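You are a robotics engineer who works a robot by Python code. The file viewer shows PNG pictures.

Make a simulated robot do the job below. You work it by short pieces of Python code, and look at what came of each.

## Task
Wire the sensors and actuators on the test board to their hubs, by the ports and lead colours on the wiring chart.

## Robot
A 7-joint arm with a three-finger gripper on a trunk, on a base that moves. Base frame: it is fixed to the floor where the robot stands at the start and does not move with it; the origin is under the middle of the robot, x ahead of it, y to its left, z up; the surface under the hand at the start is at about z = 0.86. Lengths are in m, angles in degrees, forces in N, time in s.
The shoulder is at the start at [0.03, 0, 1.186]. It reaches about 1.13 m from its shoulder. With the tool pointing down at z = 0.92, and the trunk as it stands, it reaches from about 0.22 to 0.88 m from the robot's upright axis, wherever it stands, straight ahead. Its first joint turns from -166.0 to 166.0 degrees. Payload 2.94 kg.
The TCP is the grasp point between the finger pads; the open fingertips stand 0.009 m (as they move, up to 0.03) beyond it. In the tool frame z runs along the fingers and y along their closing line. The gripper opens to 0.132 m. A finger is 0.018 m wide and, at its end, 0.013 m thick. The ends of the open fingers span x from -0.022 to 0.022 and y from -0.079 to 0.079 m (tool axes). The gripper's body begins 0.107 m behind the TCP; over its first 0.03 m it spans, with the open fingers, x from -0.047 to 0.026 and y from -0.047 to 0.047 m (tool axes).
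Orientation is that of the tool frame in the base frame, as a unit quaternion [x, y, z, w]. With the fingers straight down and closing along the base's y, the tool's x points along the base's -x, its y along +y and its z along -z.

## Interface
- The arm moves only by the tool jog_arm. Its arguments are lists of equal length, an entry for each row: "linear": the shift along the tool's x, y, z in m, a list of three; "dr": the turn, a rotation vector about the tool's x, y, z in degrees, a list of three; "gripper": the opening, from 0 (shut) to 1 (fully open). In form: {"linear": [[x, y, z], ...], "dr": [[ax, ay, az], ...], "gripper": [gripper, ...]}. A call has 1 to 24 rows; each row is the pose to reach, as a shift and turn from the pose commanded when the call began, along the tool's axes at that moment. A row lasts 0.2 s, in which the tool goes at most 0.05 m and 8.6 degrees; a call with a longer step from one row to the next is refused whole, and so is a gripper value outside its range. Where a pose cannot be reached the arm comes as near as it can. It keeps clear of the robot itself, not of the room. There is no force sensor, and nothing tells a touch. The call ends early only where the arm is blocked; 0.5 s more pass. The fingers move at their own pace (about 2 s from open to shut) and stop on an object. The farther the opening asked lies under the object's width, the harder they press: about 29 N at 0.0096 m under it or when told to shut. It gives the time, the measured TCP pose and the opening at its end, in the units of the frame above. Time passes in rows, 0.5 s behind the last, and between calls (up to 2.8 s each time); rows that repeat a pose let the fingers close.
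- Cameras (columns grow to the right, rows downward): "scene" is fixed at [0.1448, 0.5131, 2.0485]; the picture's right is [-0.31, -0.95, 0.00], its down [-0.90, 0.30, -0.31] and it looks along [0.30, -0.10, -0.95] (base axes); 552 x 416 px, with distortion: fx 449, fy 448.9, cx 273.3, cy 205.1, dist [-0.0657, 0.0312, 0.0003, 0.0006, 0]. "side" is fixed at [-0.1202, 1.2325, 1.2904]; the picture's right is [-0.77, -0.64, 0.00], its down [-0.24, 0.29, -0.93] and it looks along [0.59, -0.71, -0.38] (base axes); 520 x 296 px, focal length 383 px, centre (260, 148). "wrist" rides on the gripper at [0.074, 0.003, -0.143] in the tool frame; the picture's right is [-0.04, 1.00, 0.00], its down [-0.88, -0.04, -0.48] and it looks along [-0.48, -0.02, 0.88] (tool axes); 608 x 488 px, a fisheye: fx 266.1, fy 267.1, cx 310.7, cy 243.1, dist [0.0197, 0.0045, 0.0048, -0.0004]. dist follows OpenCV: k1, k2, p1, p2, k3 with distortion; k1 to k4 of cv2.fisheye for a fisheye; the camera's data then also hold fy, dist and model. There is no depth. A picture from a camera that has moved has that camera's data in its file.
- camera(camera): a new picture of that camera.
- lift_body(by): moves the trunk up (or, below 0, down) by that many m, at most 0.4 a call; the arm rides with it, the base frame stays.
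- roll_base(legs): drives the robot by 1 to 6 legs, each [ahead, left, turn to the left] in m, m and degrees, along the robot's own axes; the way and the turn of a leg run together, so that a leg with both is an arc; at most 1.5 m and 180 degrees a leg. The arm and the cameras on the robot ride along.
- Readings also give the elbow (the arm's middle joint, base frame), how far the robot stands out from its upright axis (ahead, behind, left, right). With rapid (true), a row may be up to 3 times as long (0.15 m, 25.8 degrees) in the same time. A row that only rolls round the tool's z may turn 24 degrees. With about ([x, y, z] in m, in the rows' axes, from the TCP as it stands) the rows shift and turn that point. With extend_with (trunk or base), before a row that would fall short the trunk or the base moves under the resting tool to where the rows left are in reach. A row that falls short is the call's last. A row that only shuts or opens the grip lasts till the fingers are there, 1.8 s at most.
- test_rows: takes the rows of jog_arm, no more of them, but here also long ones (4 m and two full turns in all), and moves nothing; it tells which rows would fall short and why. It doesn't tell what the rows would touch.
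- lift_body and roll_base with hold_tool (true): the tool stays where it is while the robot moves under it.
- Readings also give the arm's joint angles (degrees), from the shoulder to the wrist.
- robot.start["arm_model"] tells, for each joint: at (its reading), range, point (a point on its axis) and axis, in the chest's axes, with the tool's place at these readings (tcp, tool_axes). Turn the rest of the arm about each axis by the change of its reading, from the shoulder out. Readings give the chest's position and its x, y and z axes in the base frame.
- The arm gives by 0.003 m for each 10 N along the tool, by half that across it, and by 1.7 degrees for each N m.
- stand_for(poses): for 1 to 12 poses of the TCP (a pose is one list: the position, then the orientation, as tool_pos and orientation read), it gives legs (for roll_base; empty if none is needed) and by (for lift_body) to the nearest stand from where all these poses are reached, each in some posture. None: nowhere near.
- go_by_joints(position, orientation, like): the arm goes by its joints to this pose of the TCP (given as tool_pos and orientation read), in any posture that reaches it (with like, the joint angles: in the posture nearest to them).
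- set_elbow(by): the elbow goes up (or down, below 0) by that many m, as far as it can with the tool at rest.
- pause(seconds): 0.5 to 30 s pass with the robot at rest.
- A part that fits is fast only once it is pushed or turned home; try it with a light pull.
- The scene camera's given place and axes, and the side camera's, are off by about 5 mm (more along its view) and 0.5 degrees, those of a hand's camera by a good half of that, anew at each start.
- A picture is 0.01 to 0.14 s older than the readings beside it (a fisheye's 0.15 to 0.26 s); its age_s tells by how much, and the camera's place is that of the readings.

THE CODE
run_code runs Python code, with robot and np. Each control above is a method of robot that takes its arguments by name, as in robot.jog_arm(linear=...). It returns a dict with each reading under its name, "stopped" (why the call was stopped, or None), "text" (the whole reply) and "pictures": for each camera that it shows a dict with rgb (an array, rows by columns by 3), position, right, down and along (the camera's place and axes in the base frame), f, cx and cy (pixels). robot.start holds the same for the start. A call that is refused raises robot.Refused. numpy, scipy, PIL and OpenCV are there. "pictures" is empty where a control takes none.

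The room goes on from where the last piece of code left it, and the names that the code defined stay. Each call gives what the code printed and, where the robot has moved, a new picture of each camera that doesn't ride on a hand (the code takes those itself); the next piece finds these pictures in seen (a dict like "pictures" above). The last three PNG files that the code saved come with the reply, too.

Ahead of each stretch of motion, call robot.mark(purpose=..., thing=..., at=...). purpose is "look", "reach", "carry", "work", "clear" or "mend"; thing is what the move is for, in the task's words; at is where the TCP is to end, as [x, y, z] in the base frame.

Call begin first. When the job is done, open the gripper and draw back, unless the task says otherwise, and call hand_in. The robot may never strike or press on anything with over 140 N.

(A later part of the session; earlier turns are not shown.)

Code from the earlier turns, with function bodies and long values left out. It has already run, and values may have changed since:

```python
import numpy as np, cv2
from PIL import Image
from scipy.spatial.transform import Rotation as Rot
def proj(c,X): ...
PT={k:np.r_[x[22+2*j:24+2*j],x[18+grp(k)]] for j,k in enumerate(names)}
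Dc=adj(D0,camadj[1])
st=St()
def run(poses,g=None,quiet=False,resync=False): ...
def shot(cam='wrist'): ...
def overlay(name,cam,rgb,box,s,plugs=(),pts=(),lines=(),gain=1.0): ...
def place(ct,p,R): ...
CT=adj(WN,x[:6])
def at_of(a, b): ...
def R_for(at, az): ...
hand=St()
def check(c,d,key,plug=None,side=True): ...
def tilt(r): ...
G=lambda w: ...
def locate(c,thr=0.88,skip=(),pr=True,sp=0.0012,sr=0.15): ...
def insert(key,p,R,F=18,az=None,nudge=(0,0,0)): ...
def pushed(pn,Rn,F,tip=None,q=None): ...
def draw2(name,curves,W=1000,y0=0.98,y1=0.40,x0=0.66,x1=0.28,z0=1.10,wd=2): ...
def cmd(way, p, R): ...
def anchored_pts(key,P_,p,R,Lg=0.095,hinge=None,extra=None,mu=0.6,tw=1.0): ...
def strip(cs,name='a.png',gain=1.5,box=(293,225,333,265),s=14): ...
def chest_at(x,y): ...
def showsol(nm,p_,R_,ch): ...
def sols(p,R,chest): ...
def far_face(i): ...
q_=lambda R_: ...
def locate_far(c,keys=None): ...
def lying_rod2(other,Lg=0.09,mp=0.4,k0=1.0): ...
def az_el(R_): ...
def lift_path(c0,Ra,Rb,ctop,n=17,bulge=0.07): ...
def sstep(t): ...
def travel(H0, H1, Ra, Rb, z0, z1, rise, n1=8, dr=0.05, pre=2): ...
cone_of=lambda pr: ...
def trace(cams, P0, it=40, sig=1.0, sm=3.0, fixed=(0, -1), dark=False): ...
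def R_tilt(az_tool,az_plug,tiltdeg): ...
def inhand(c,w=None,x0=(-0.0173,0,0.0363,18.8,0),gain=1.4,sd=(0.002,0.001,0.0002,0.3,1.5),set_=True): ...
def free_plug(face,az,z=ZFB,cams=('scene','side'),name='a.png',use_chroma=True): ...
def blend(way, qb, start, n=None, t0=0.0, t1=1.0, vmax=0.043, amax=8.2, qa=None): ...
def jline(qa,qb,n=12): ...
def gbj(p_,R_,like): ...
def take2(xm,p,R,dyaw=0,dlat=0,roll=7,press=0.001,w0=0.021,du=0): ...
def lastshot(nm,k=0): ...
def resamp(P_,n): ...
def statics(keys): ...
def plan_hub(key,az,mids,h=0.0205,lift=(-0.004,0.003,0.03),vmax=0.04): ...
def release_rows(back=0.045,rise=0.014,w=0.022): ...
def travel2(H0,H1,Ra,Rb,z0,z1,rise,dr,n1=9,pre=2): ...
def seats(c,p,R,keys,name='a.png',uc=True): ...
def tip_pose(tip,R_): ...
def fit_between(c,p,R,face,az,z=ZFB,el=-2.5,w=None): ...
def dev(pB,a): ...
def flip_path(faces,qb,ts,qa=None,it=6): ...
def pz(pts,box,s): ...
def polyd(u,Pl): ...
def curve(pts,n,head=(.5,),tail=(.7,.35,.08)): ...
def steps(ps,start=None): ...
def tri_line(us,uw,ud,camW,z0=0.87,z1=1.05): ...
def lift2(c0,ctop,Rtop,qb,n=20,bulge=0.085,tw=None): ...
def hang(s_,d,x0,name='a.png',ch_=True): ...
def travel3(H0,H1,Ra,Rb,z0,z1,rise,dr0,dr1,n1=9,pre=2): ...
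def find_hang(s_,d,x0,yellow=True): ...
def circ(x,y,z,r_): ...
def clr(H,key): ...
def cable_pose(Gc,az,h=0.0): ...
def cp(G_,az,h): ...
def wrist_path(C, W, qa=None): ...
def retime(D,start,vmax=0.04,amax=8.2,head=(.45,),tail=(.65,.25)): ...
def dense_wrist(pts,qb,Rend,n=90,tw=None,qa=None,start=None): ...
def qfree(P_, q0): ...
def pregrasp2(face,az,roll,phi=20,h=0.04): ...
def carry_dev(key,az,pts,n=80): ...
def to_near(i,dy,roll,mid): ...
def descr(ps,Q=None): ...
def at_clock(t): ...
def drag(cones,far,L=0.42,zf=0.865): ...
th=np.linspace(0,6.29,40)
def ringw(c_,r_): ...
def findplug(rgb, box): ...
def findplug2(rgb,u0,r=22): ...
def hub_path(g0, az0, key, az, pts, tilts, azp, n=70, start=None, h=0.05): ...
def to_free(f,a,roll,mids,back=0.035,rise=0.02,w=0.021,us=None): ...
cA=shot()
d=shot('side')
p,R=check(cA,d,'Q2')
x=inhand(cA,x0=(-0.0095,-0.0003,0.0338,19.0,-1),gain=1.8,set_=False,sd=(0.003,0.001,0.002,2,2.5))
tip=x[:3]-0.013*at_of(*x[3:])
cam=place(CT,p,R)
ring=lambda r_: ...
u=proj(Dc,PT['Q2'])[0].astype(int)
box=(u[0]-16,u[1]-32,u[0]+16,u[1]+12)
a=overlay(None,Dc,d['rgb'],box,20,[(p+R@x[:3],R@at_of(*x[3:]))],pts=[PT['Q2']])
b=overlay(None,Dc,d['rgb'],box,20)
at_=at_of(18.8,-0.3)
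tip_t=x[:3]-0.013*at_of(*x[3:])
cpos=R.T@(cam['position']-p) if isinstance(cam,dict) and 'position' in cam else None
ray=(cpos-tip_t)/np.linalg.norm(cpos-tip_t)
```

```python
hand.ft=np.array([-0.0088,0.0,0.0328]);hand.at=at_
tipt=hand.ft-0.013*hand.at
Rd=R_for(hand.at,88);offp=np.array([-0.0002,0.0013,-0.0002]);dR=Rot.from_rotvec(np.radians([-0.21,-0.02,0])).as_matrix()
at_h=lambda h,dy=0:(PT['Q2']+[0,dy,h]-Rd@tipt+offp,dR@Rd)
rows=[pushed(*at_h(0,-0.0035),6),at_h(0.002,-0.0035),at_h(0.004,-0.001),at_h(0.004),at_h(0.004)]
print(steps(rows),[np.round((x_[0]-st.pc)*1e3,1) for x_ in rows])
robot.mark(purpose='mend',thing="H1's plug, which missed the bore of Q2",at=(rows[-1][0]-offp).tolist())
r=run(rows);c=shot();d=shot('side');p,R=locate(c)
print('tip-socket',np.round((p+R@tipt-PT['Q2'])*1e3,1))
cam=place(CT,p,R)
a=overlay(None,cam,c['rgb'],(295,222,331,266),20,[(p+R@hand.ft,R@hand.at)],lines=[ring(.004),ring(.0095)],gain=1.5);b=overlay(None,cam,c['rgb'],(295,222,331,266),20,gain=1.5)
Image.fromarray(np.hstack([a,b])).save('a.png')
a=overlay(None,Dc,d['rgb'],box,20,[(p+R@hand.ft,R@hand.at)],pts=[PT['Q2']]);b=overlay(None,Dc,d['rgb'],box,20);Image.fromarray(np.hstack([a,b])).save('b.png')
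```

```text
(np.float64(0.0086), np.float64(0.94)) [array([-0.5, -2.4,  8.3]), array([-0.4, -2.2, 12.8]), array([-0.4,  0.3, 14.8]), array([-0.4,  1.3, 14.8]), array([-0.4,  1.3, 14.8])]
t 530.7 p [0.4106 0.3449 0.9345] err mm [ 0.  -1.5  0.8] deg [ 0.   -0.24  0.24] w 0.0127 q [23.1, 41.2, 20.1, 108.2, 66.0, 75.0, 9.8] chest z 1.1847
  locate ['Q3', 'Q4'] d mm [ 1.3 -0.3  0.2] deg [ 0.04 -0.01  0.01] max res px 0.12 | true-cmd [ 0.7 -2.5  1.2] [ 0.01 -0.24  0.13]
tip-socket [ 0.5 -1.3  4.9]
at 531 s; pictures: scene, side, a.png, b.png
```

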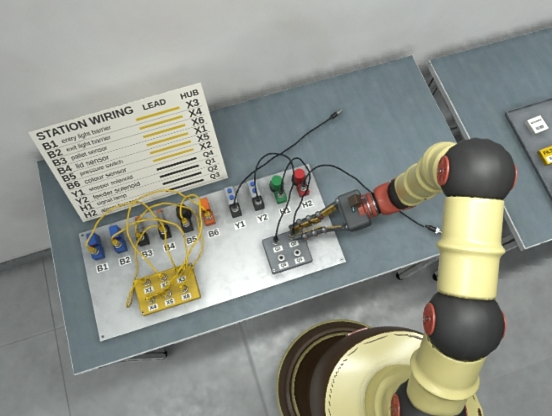

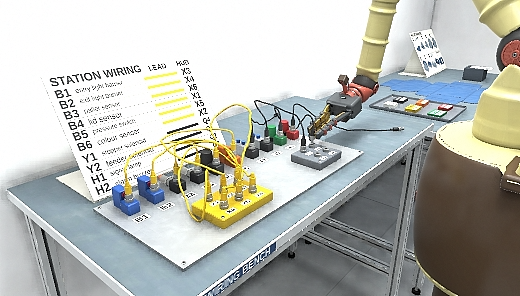

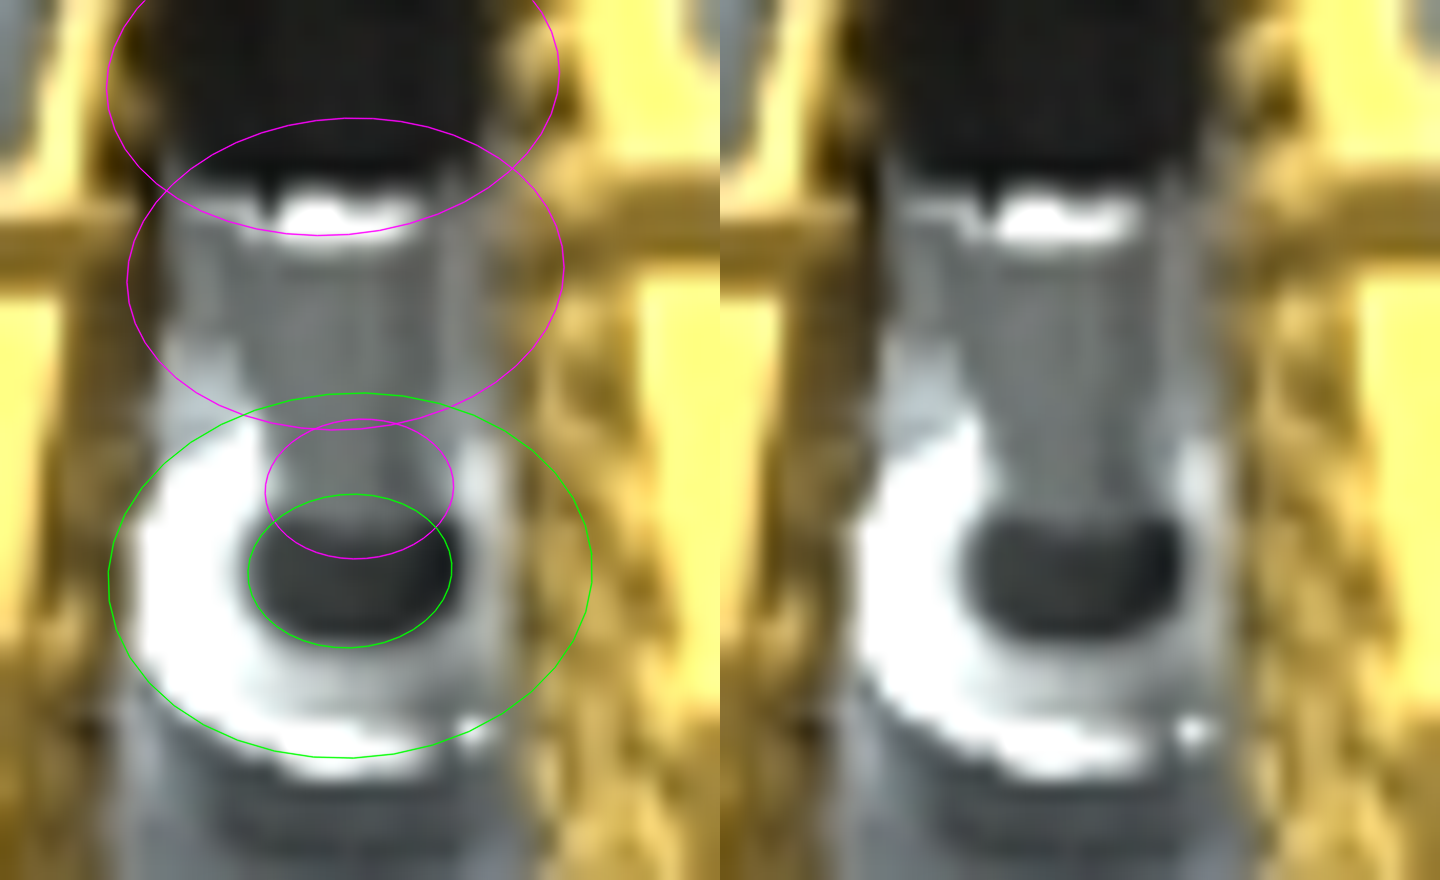

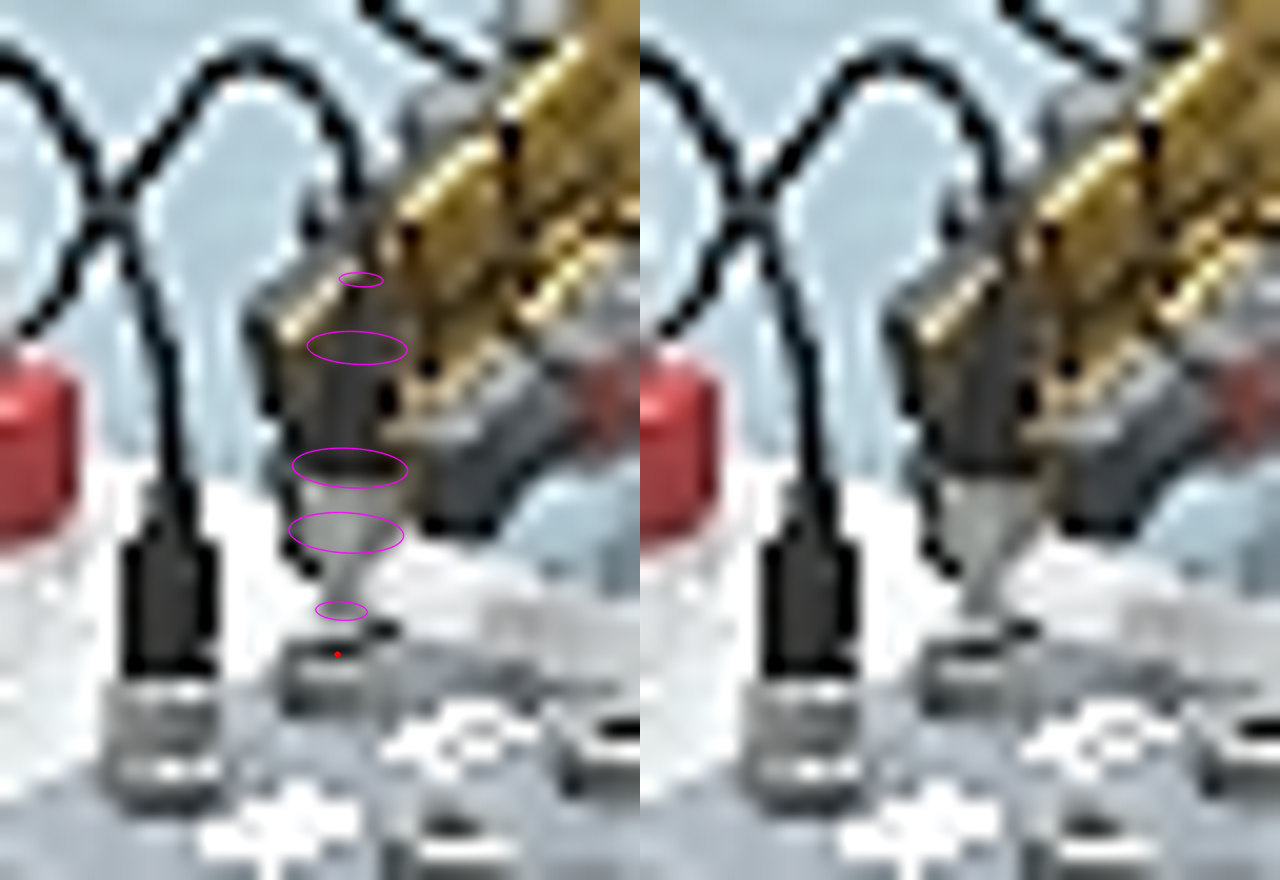

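```python
offp=st.pc-p;Rc_=Rd@R.T@st.Rc
at_h=lambda h,dy=0:(PT['Q2']+[0,dy,h]-Rd@tipt+offp,Rc_)
rows=[at_h(0.0035,0.0002),at_h(0.002,0.0002),at_h(0.0005,0.0002),at_h(-0.002),pushed(*at_h(-0.005),1),pushed(*at_h(-0.007),2)]
st.neutral=at_h(-0.007)
robot.mark(purpose='mend',thing="H1's plug into Q2",at=(st.neutral[0]-offp).tolist())
t0=tilt(st.r)[0];r=run(rows);print('tilt',np.round((tilt(r)[0]-t0)*1e3,1));c=shot();d=shot('side');p,R=locate(c)
print('tip-socket',np.round((p+R@tipt-PT['Q2'])*1e3,1))
cam=place(CT,p,R)
a=overlay(None,cam,c['rgb'],(295,200,331,266),14,[(p+R@hand.ft,R@hand.at)],lines=[ring(.004),ring(.0095)],gain=1.5);b=overlay(None,cam,c['rgb'],(295,200,331,266),14,gain=1.5)
Image.fromarray(np.hstack([a,b])).save('a.png')
a=overlay(None,Dc,d['rgb'],box,20,[(p+R@hand.ft,R@hand.at)],pts=[PT['Q2']]);b=overlay(None,Dc,d['rgb'],box,20);Image.fromarray(np.hstack([a,b])).save('b.png')
```

```text
t 532.5 p [0.4091 0.3468 0.9299] err mm [-1.  -0.7  9.1] deg [ 1.39 -0.4   0.28] w 0.0127 q [23.1, 42.9, 20.5, 107.0, 66.3, 76.0, 9.2] chest z 1.1842
tilt [-2.1 -0.1]
  locate ['Q3', 'Q4'] d mm [ 0.8 -0.3 -0.8] deg [-0.04 -0.02 -0.07] max res px 0.17 | true-cmd [-0.3 -1.7  7.1] [ 1.34 -0.47  0.22]
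tip-socket [-0.9  1.3 -1.3]
at 533 s; pictures: scene, side, a.png, b.png
```

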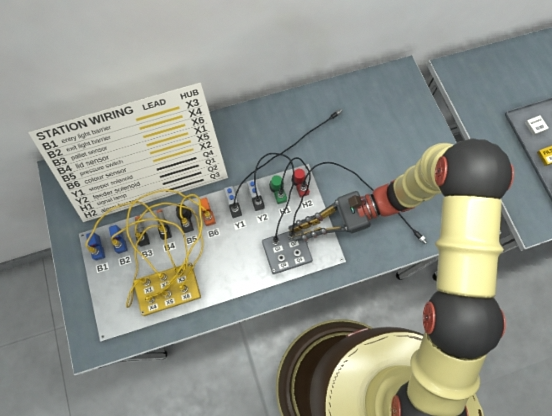

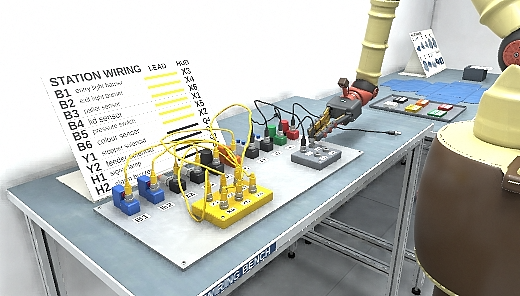

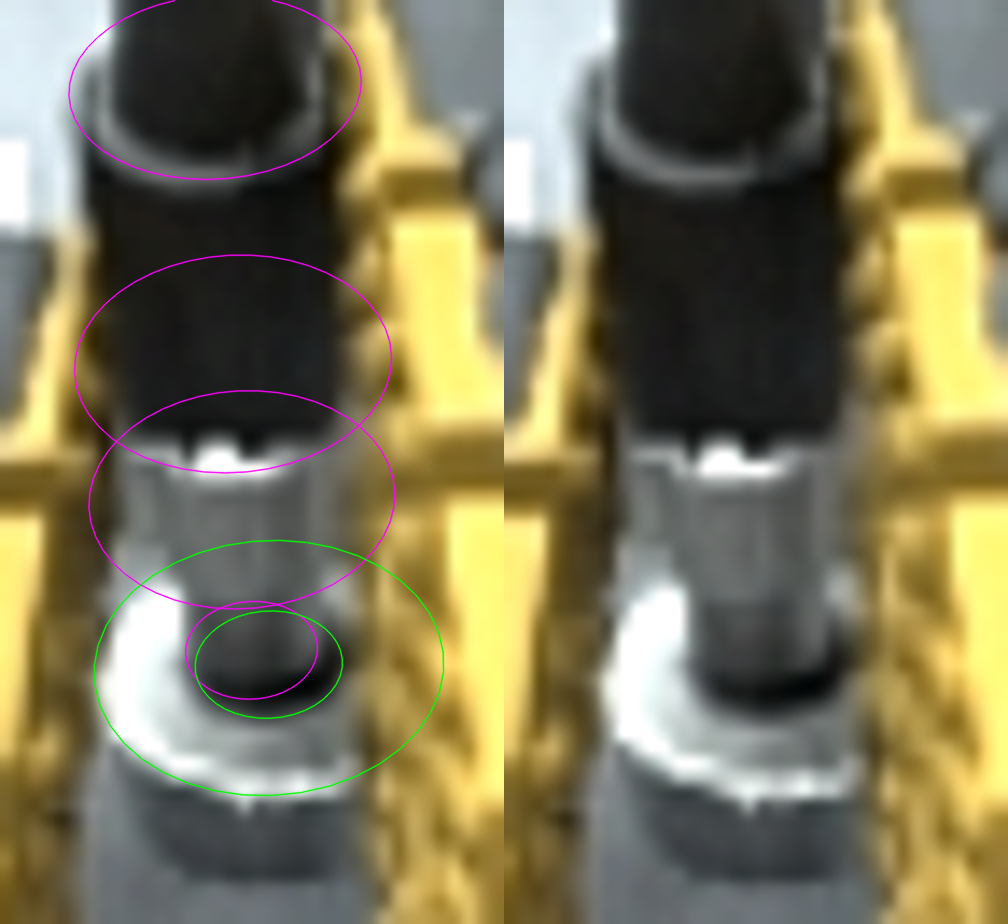

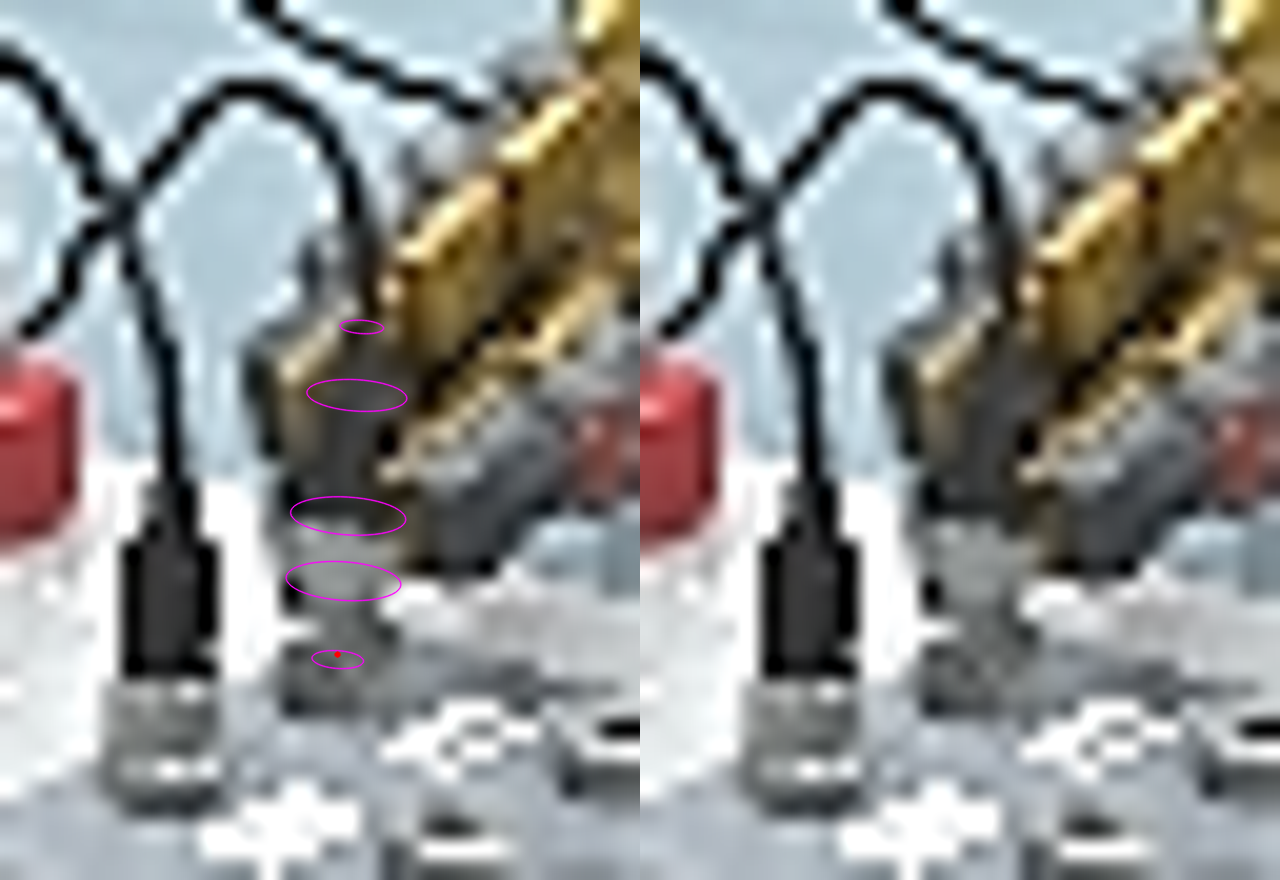

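```python
def at_o(h,dx=0,dy=0): return (PT['Q2']+[dx,dy,h]-Rd@tipt+offp,Rc_)
rows=[at_o(-0.003,0.0004,0),at_o(-0.0015,0.0006,-0.0003),at_o(-0.0015,0.0006,-0.0004)]
r=run(rows);print('tilt',np.round((tilt(r)[0]-t0)*1e3,1))
def lookQ(key):
    c=shot();d=shot('side');p,R=locate(c);tp=hand.ft-0.013*hand.at
    print('tip-socket',np.round((p+R@tp-PT[key])*1e3,1))
    cam=place(CT,p,R);rg=lambda r_:PT[key]+r_*np.c_[np.cos(th),np.sin(th),0*th]
    a=overlay(None,cam,c['rgb'],(295,200,331,266),14,[(p+R@hand.ft,R@hand.at)],lines=[rg(.004),rg(.0095)],gain=1.5);b=overlay(None,cam,c['rgb'],(295,200,331,266),14,gain=1.5)
    Image.fromarray(np.hstack([a,b])).save('a.png')
    u=proj(Dc,PT[key])[0].astype(int);box=(u[0]-16,u[1]-32,u[0]+16,u[1]+12)
    a=overlay(None,Dc,d['rgb'],box,20,[(p+R@hand.ft,R@hand.at)],pts=[PT[key]]);b=overlay(None,Dc,d['rgb'],box,20);Image.fromarray(np.hstack([a,b])).save('b.png')
    return c,d,p,R
c,d,p,R=lookQ('Q2')
```

```text
t 536.8 p [0.4103 0.3451 0.929 ] err mm [-0.4 -2.1  1.8] deg [0.11 0.24 0.3 ] w 0.0127 q [23.0, 42.3, 20.3, 107.4, 65.9, 75.1, 10.2] chest z 1.1846
tilt [-0.6 -0.6]
  locate ['Q3', 'Q4'] d mm [ 1.1 -0.2  0.4] deg [ 0.03 -0.   -0.07] max res px 0.13 | true-cmd [ 0.6 -2.2  1.8] [0.09 0.19 0.21]
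tip-socket [ 0.2 -0.1 -0.8]
at 537 s; pictures: scene, side, a.png, b.png
```

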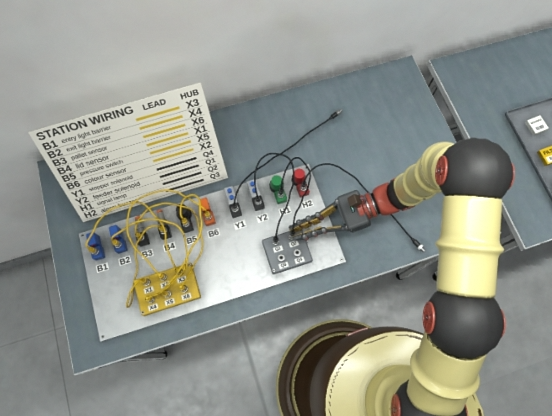

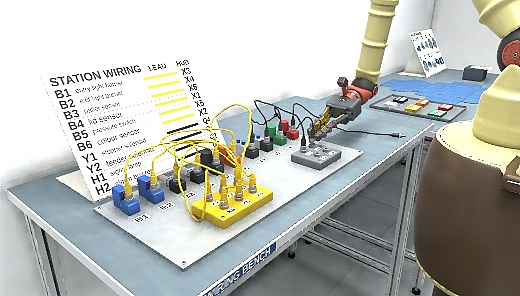

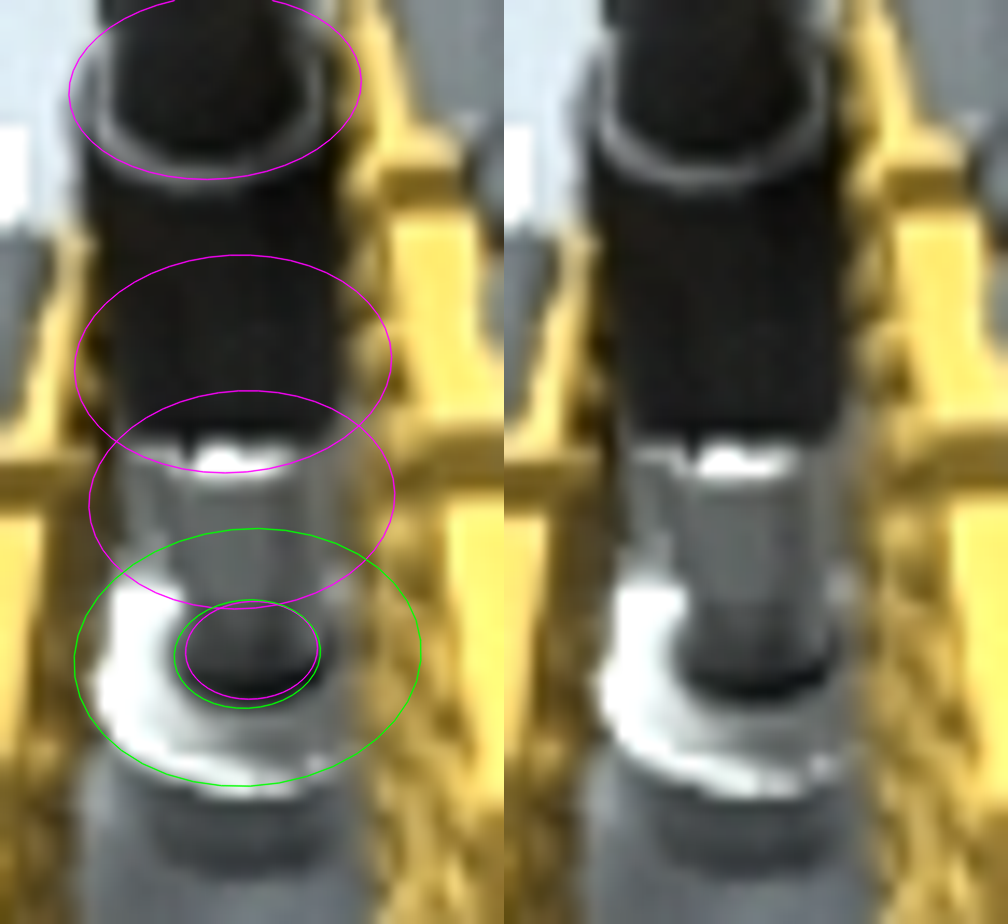

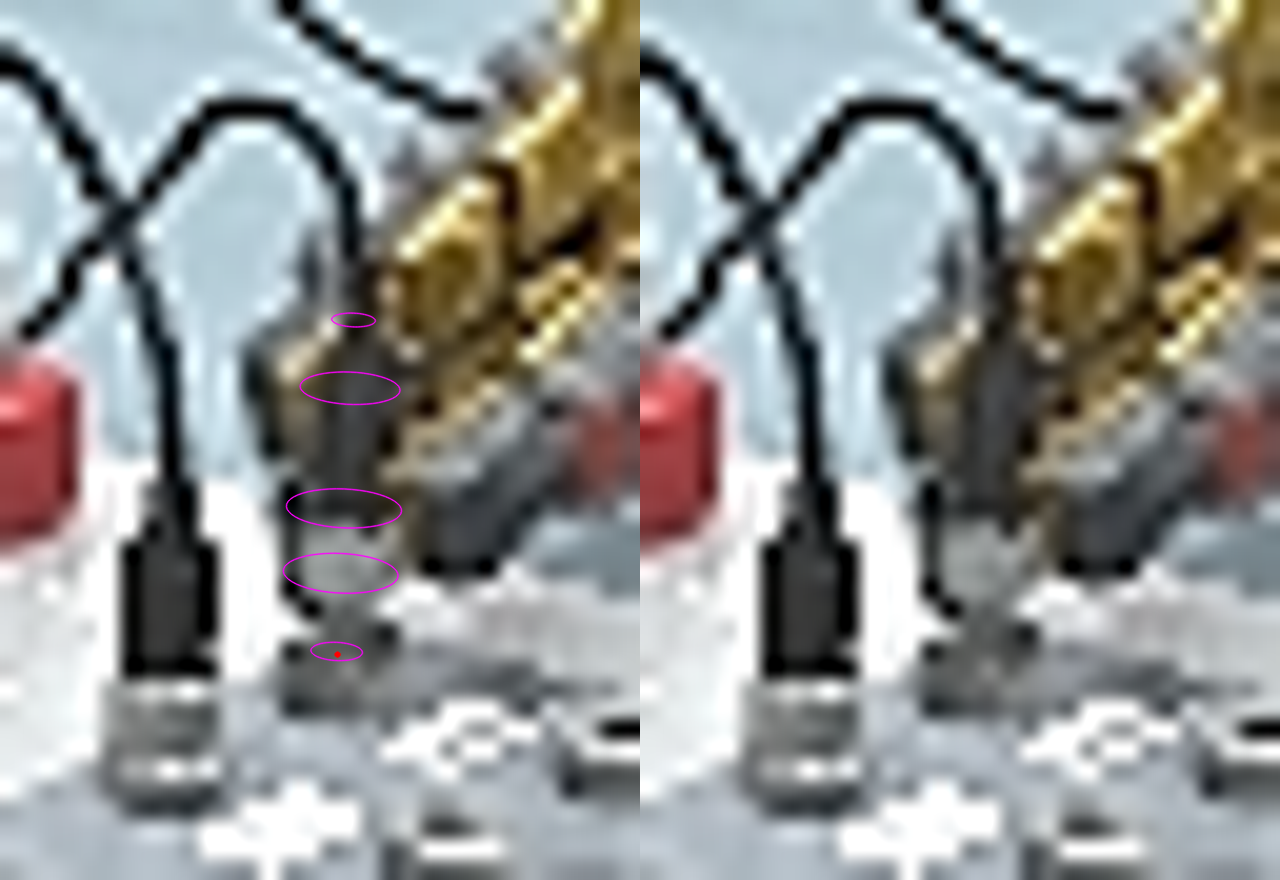

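```python
rows=[at_o(-0.003,0.0005,-0.0004),at_o(-0.0045,0.0005,-0.0004),pushed(*at_o(-0.006,0.0005,-0.0004),1)]
r=run(rows);print('tilt',np.round((tilt(r)[0]-t0)*1e3,1));c,d,p,R=lookQ('Q2')
```

```text
t 537.5 p [0.4095 0.3466 0.9265] err mm [-1.1 -0.5  4.2] deg [0.23 0.03 0.16] w 0.0127 q [23.1, 42.7, 20.5, 107.1, 66.0, 75.1, 9.8] chest z 1.1848
tilt [-0.7 -0.4]
  locate ['Q3', 'Q4'] d mm [ 1.5 -0.9 -0.1] deg [ 0.03 -0.01 -0.06] max res px 0.13 | true-cmd [-0.1 -2.7  3.3] [0.25 0.06 0.13]
tip-socket [-0.4 -0.5 -4.3]
at 538 s; pictures: scene, side, a.png, b.png
```

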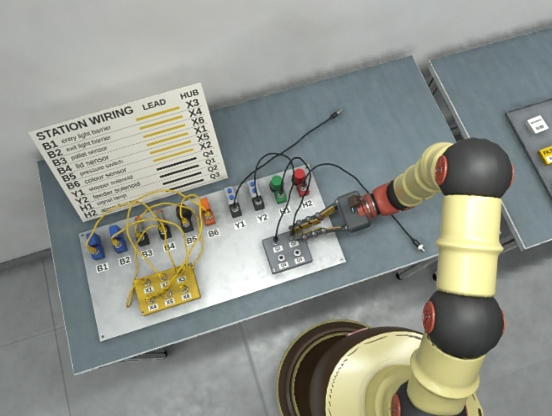

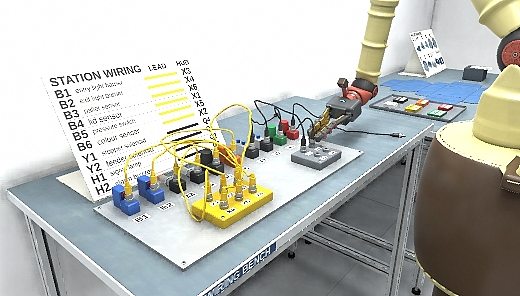

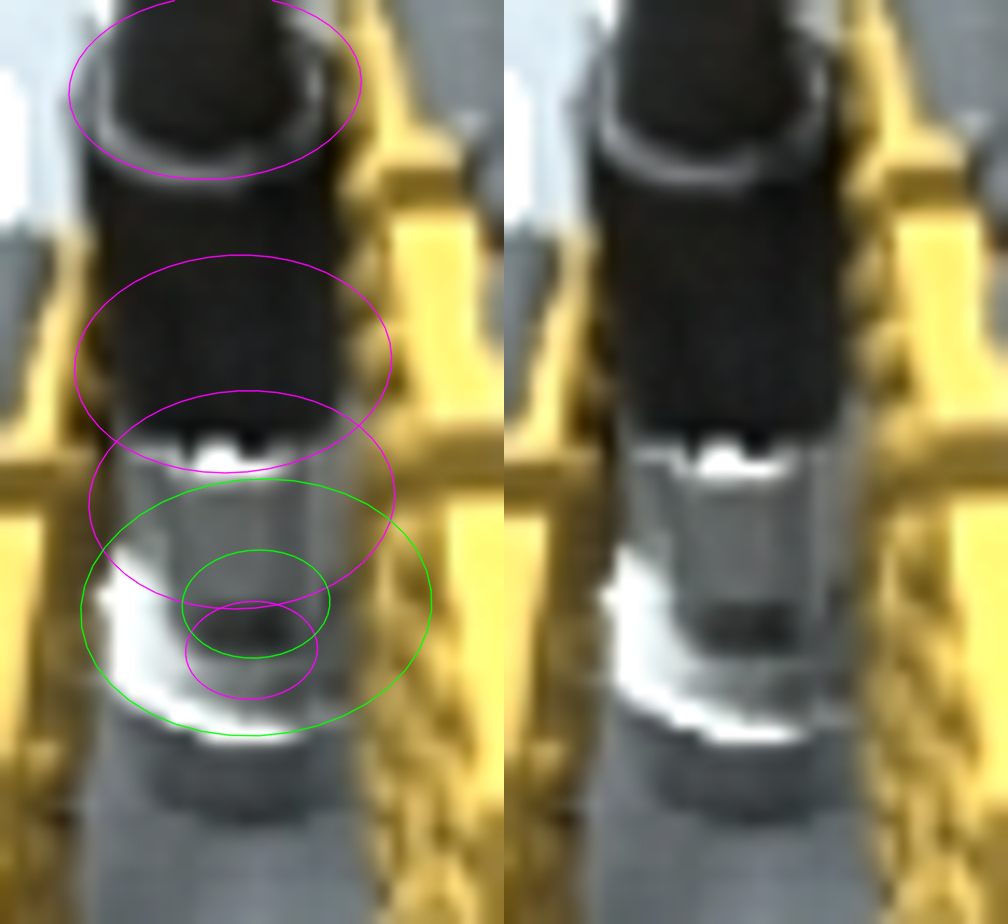

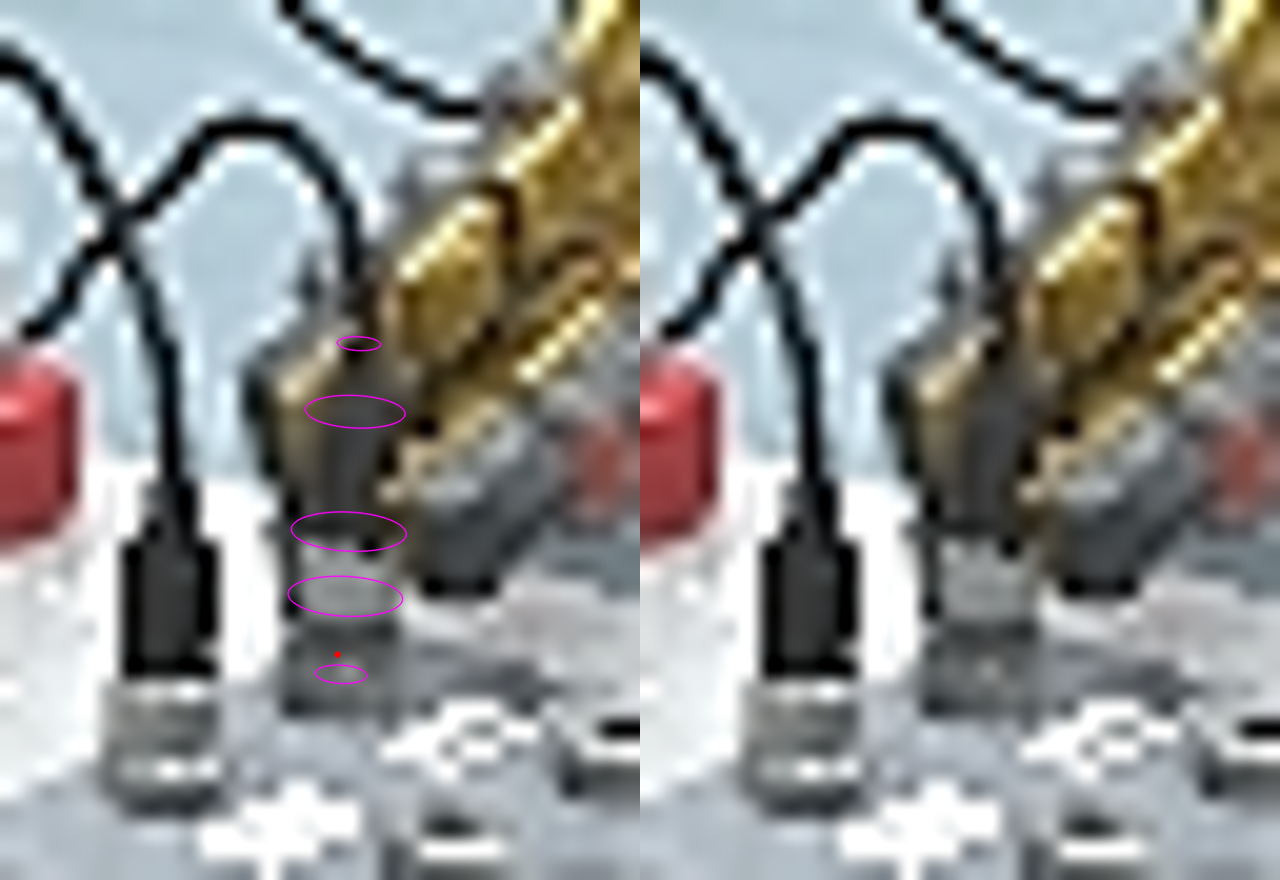

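```python
rows=[pushed(*at_o(-0.0075,0.0006,-0.0003),2),pushed(*at_o(-0.009,0.0006,-0.0003),4),pushed(*at_o(-0.010,0.0006,-0.0003),6)]
r=run(rows);print('tilt',np.round((tilt(r)[0]-t0)*1e3,1));c,d,p,R=lookQ('Q2')
```

```text
t 538.4 p [0.4103 0.3438 0.9217] err mm [-0.4 -3.2  5.5] deg [ 1.18 -0.33  0.26] w 0.0127 q [23.2, 43.5, 20.6, 106.4, 66.0, 75.6, 9.3] chest z 1.1849
tilt [-2.  -0.3]
  locate ['Q3', 'Q4'] d mm [0.9 0.1 1.1] deg [ 0.04  0.01 -0.1 ] max res px 0.19 | true-cmd [-0.1 -3.2  6.1] [ 1.17 -0.35  0.21]
tip-socket [-0.2 -0.8 -7.2]
at 538 s; pictures: scene, side, a.png, b.png
```

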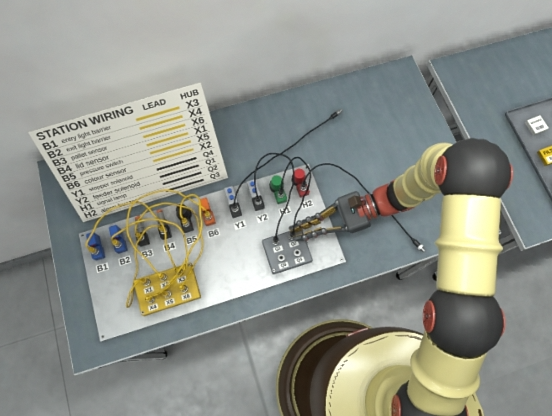

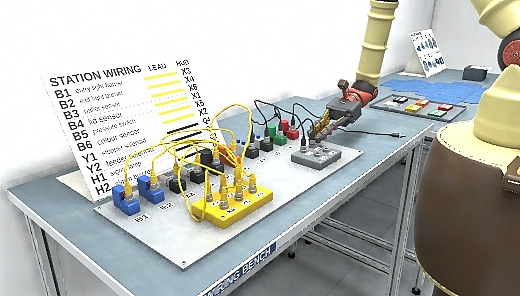

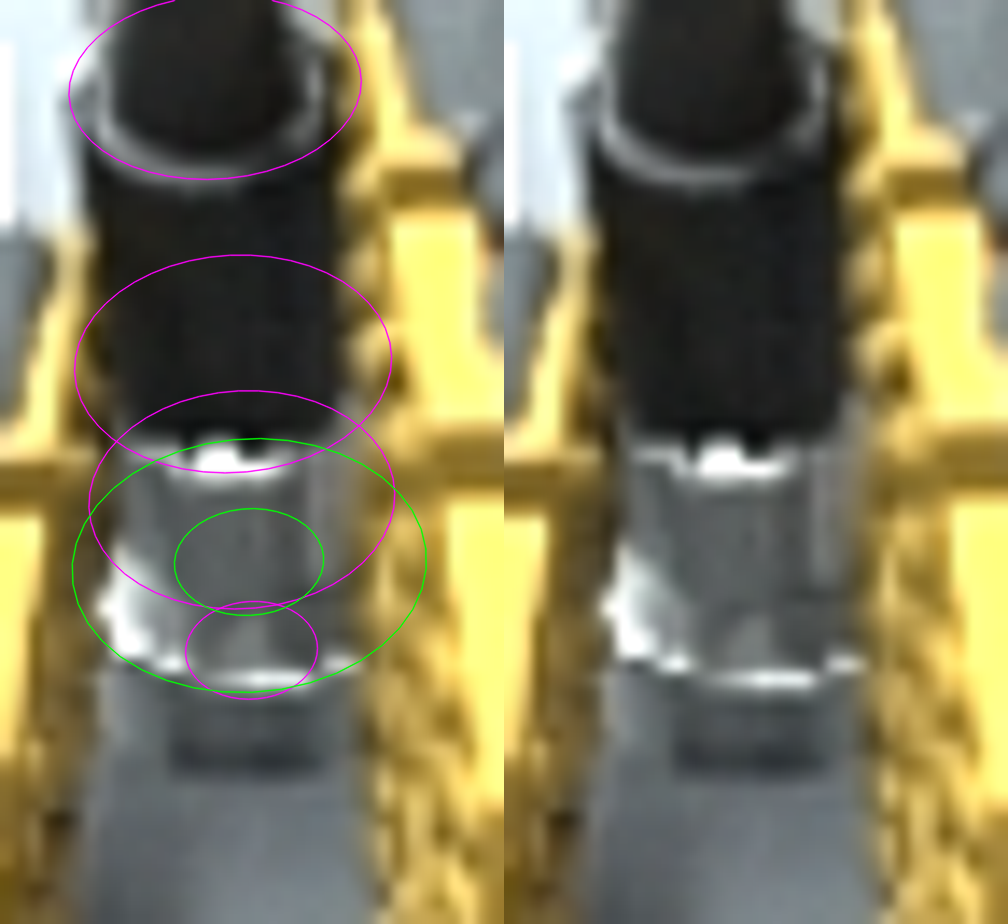

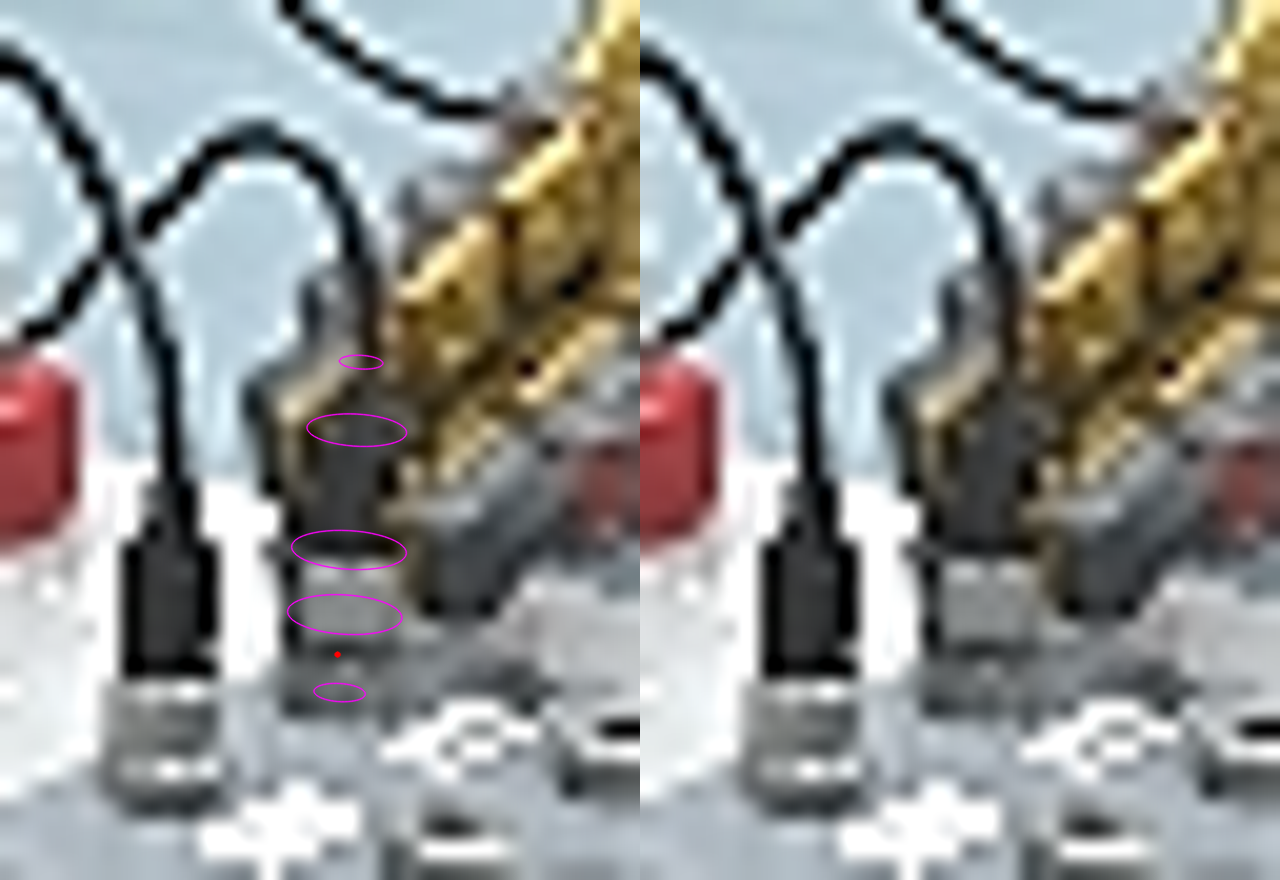

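```python
A_=at_o(-0.0088,0.0006,-0.0003);B_=(A_[0]+[0,0,0.0083],A_[1])
robot.mark(purpose='mend',thing="new grip on H1's plug in Q2",at=(B_[0]-offp).tolist())
r=run([pushed(*A_,1),pushed(*A_,1),(A_[0]+[0,0,0.005],A_[1]),B_,B_,B_],g=[0,G(0.019),G(0.019),G(0.019),G(0.019),0])
hand.ft=hand.ft-0.0083*hand.at;tipt=hand.ft-0.013*hand.at
c,d,p,R=lookQ('Q2')
```

```text
t 540.8 p [0.41   0.3461 0.9297] err mm [-0.7 -1.2  1.5] deg [-0.08 -0.07  0.18] w 0.0127 q [23.0, 41.8, 20.6, 107.5, 66.2, 74.9, 10.0] chest z 1.1851
  locate ['Q3', 'Q4'] d mm [ 1.7 -0.5  0.2] deg [ 0.02 -0.01 -0.11] max res px 0.22 | true-cmd [ 1.  -2.8  1.3] [-0.1  -0.09  0.07]
tip-socket [ 0.8 -0.7 -8.7]
at 541 s; pictures: scene, side, a.png, b.png
```

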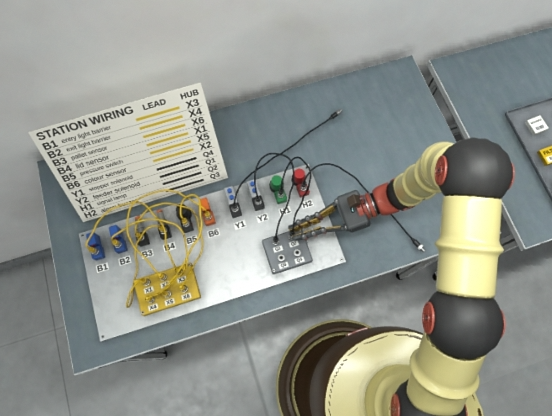

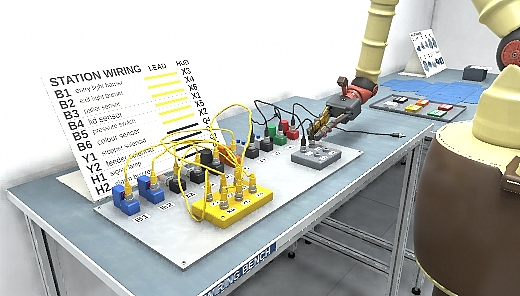

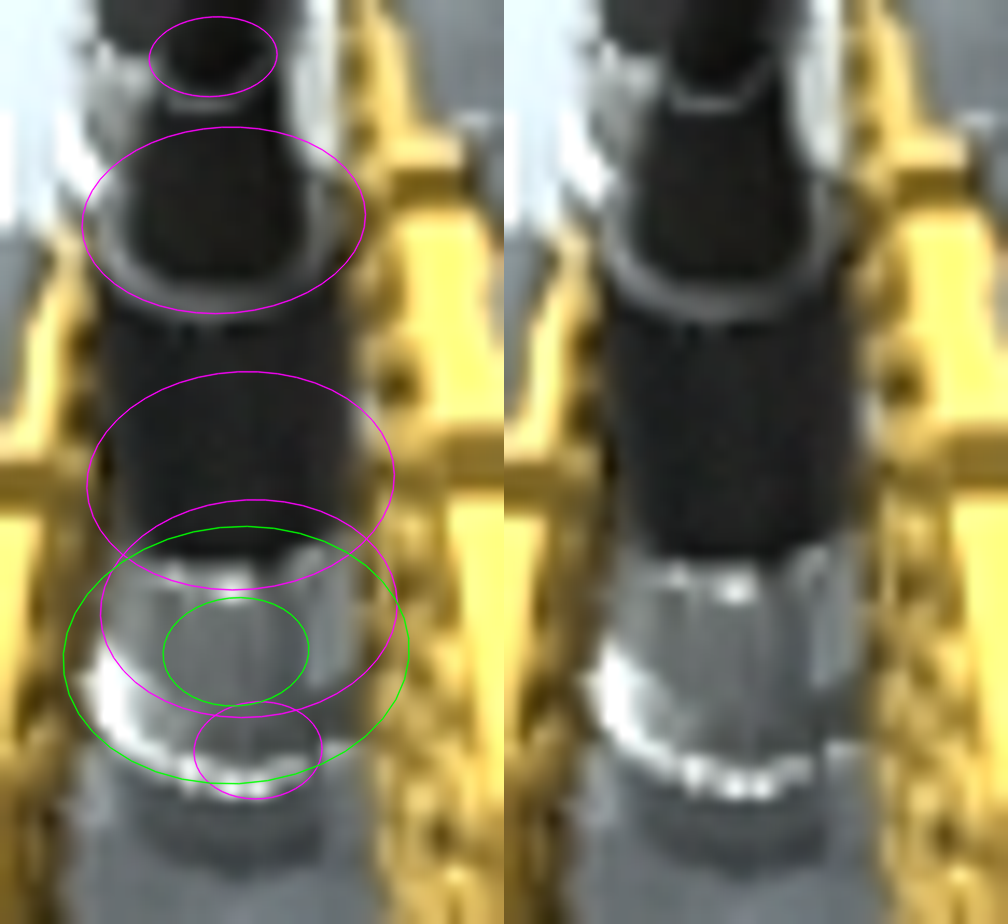

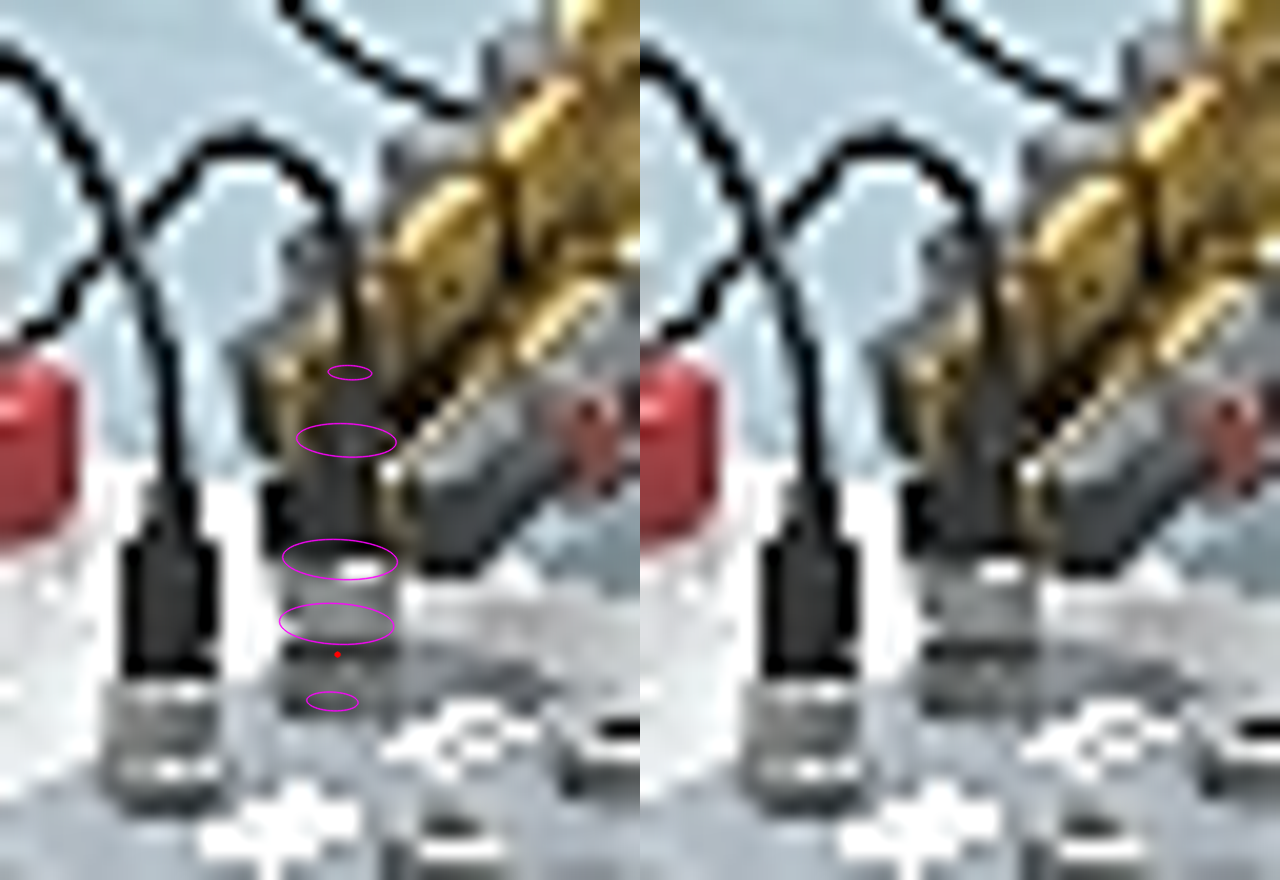

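```python
N_=(B_[0]+[0,0,-0.004],B_[1]);st.neutral=N_;st.t0=t0
robot.mark(purpose='work',thing='plug into Q2',at=(N_[0]-offp).tolist())
r=run([pushed(B_[0]+[0,0,-0.0015],B_[1],5),pushed(B_[0]+[0,0,-0.0035],B_[1],9),pushed(*N_,12),pushed(*N_,13),pushed(*N_,13)]);print('tilt',np.round((tilt(r)[0]-t0)*1e3,1))
cA=shot();d=shot('side');p,R=check(cA,d,'Q2')
```

```text
t 541.9 p [0.4109 0.3469 0.9256] err mm [0.2 0.1 6.8] deg [ 1.23 -0.17  0.16] w 0.0127 q [23.0, 42.7, 20.7, 106.8, 66.3, 75.2, 9.8] chest z 1.1844
tilt [-1.6  0. ]
  locate ['Q4'] d mm [ 1.  -0.5 -0.9] deg [-0.01 -0.02 -0.  ] max res px 0.02 | true-cmd [ 0.8 -2.   6.4] [ 1.16 -0.22  0.13]
tip-socket mm [  0.6  -0.1 -12.8] axis [ 0.2 -0.3]
at 542 s; pictures: scene, side, a.png, b.png
```

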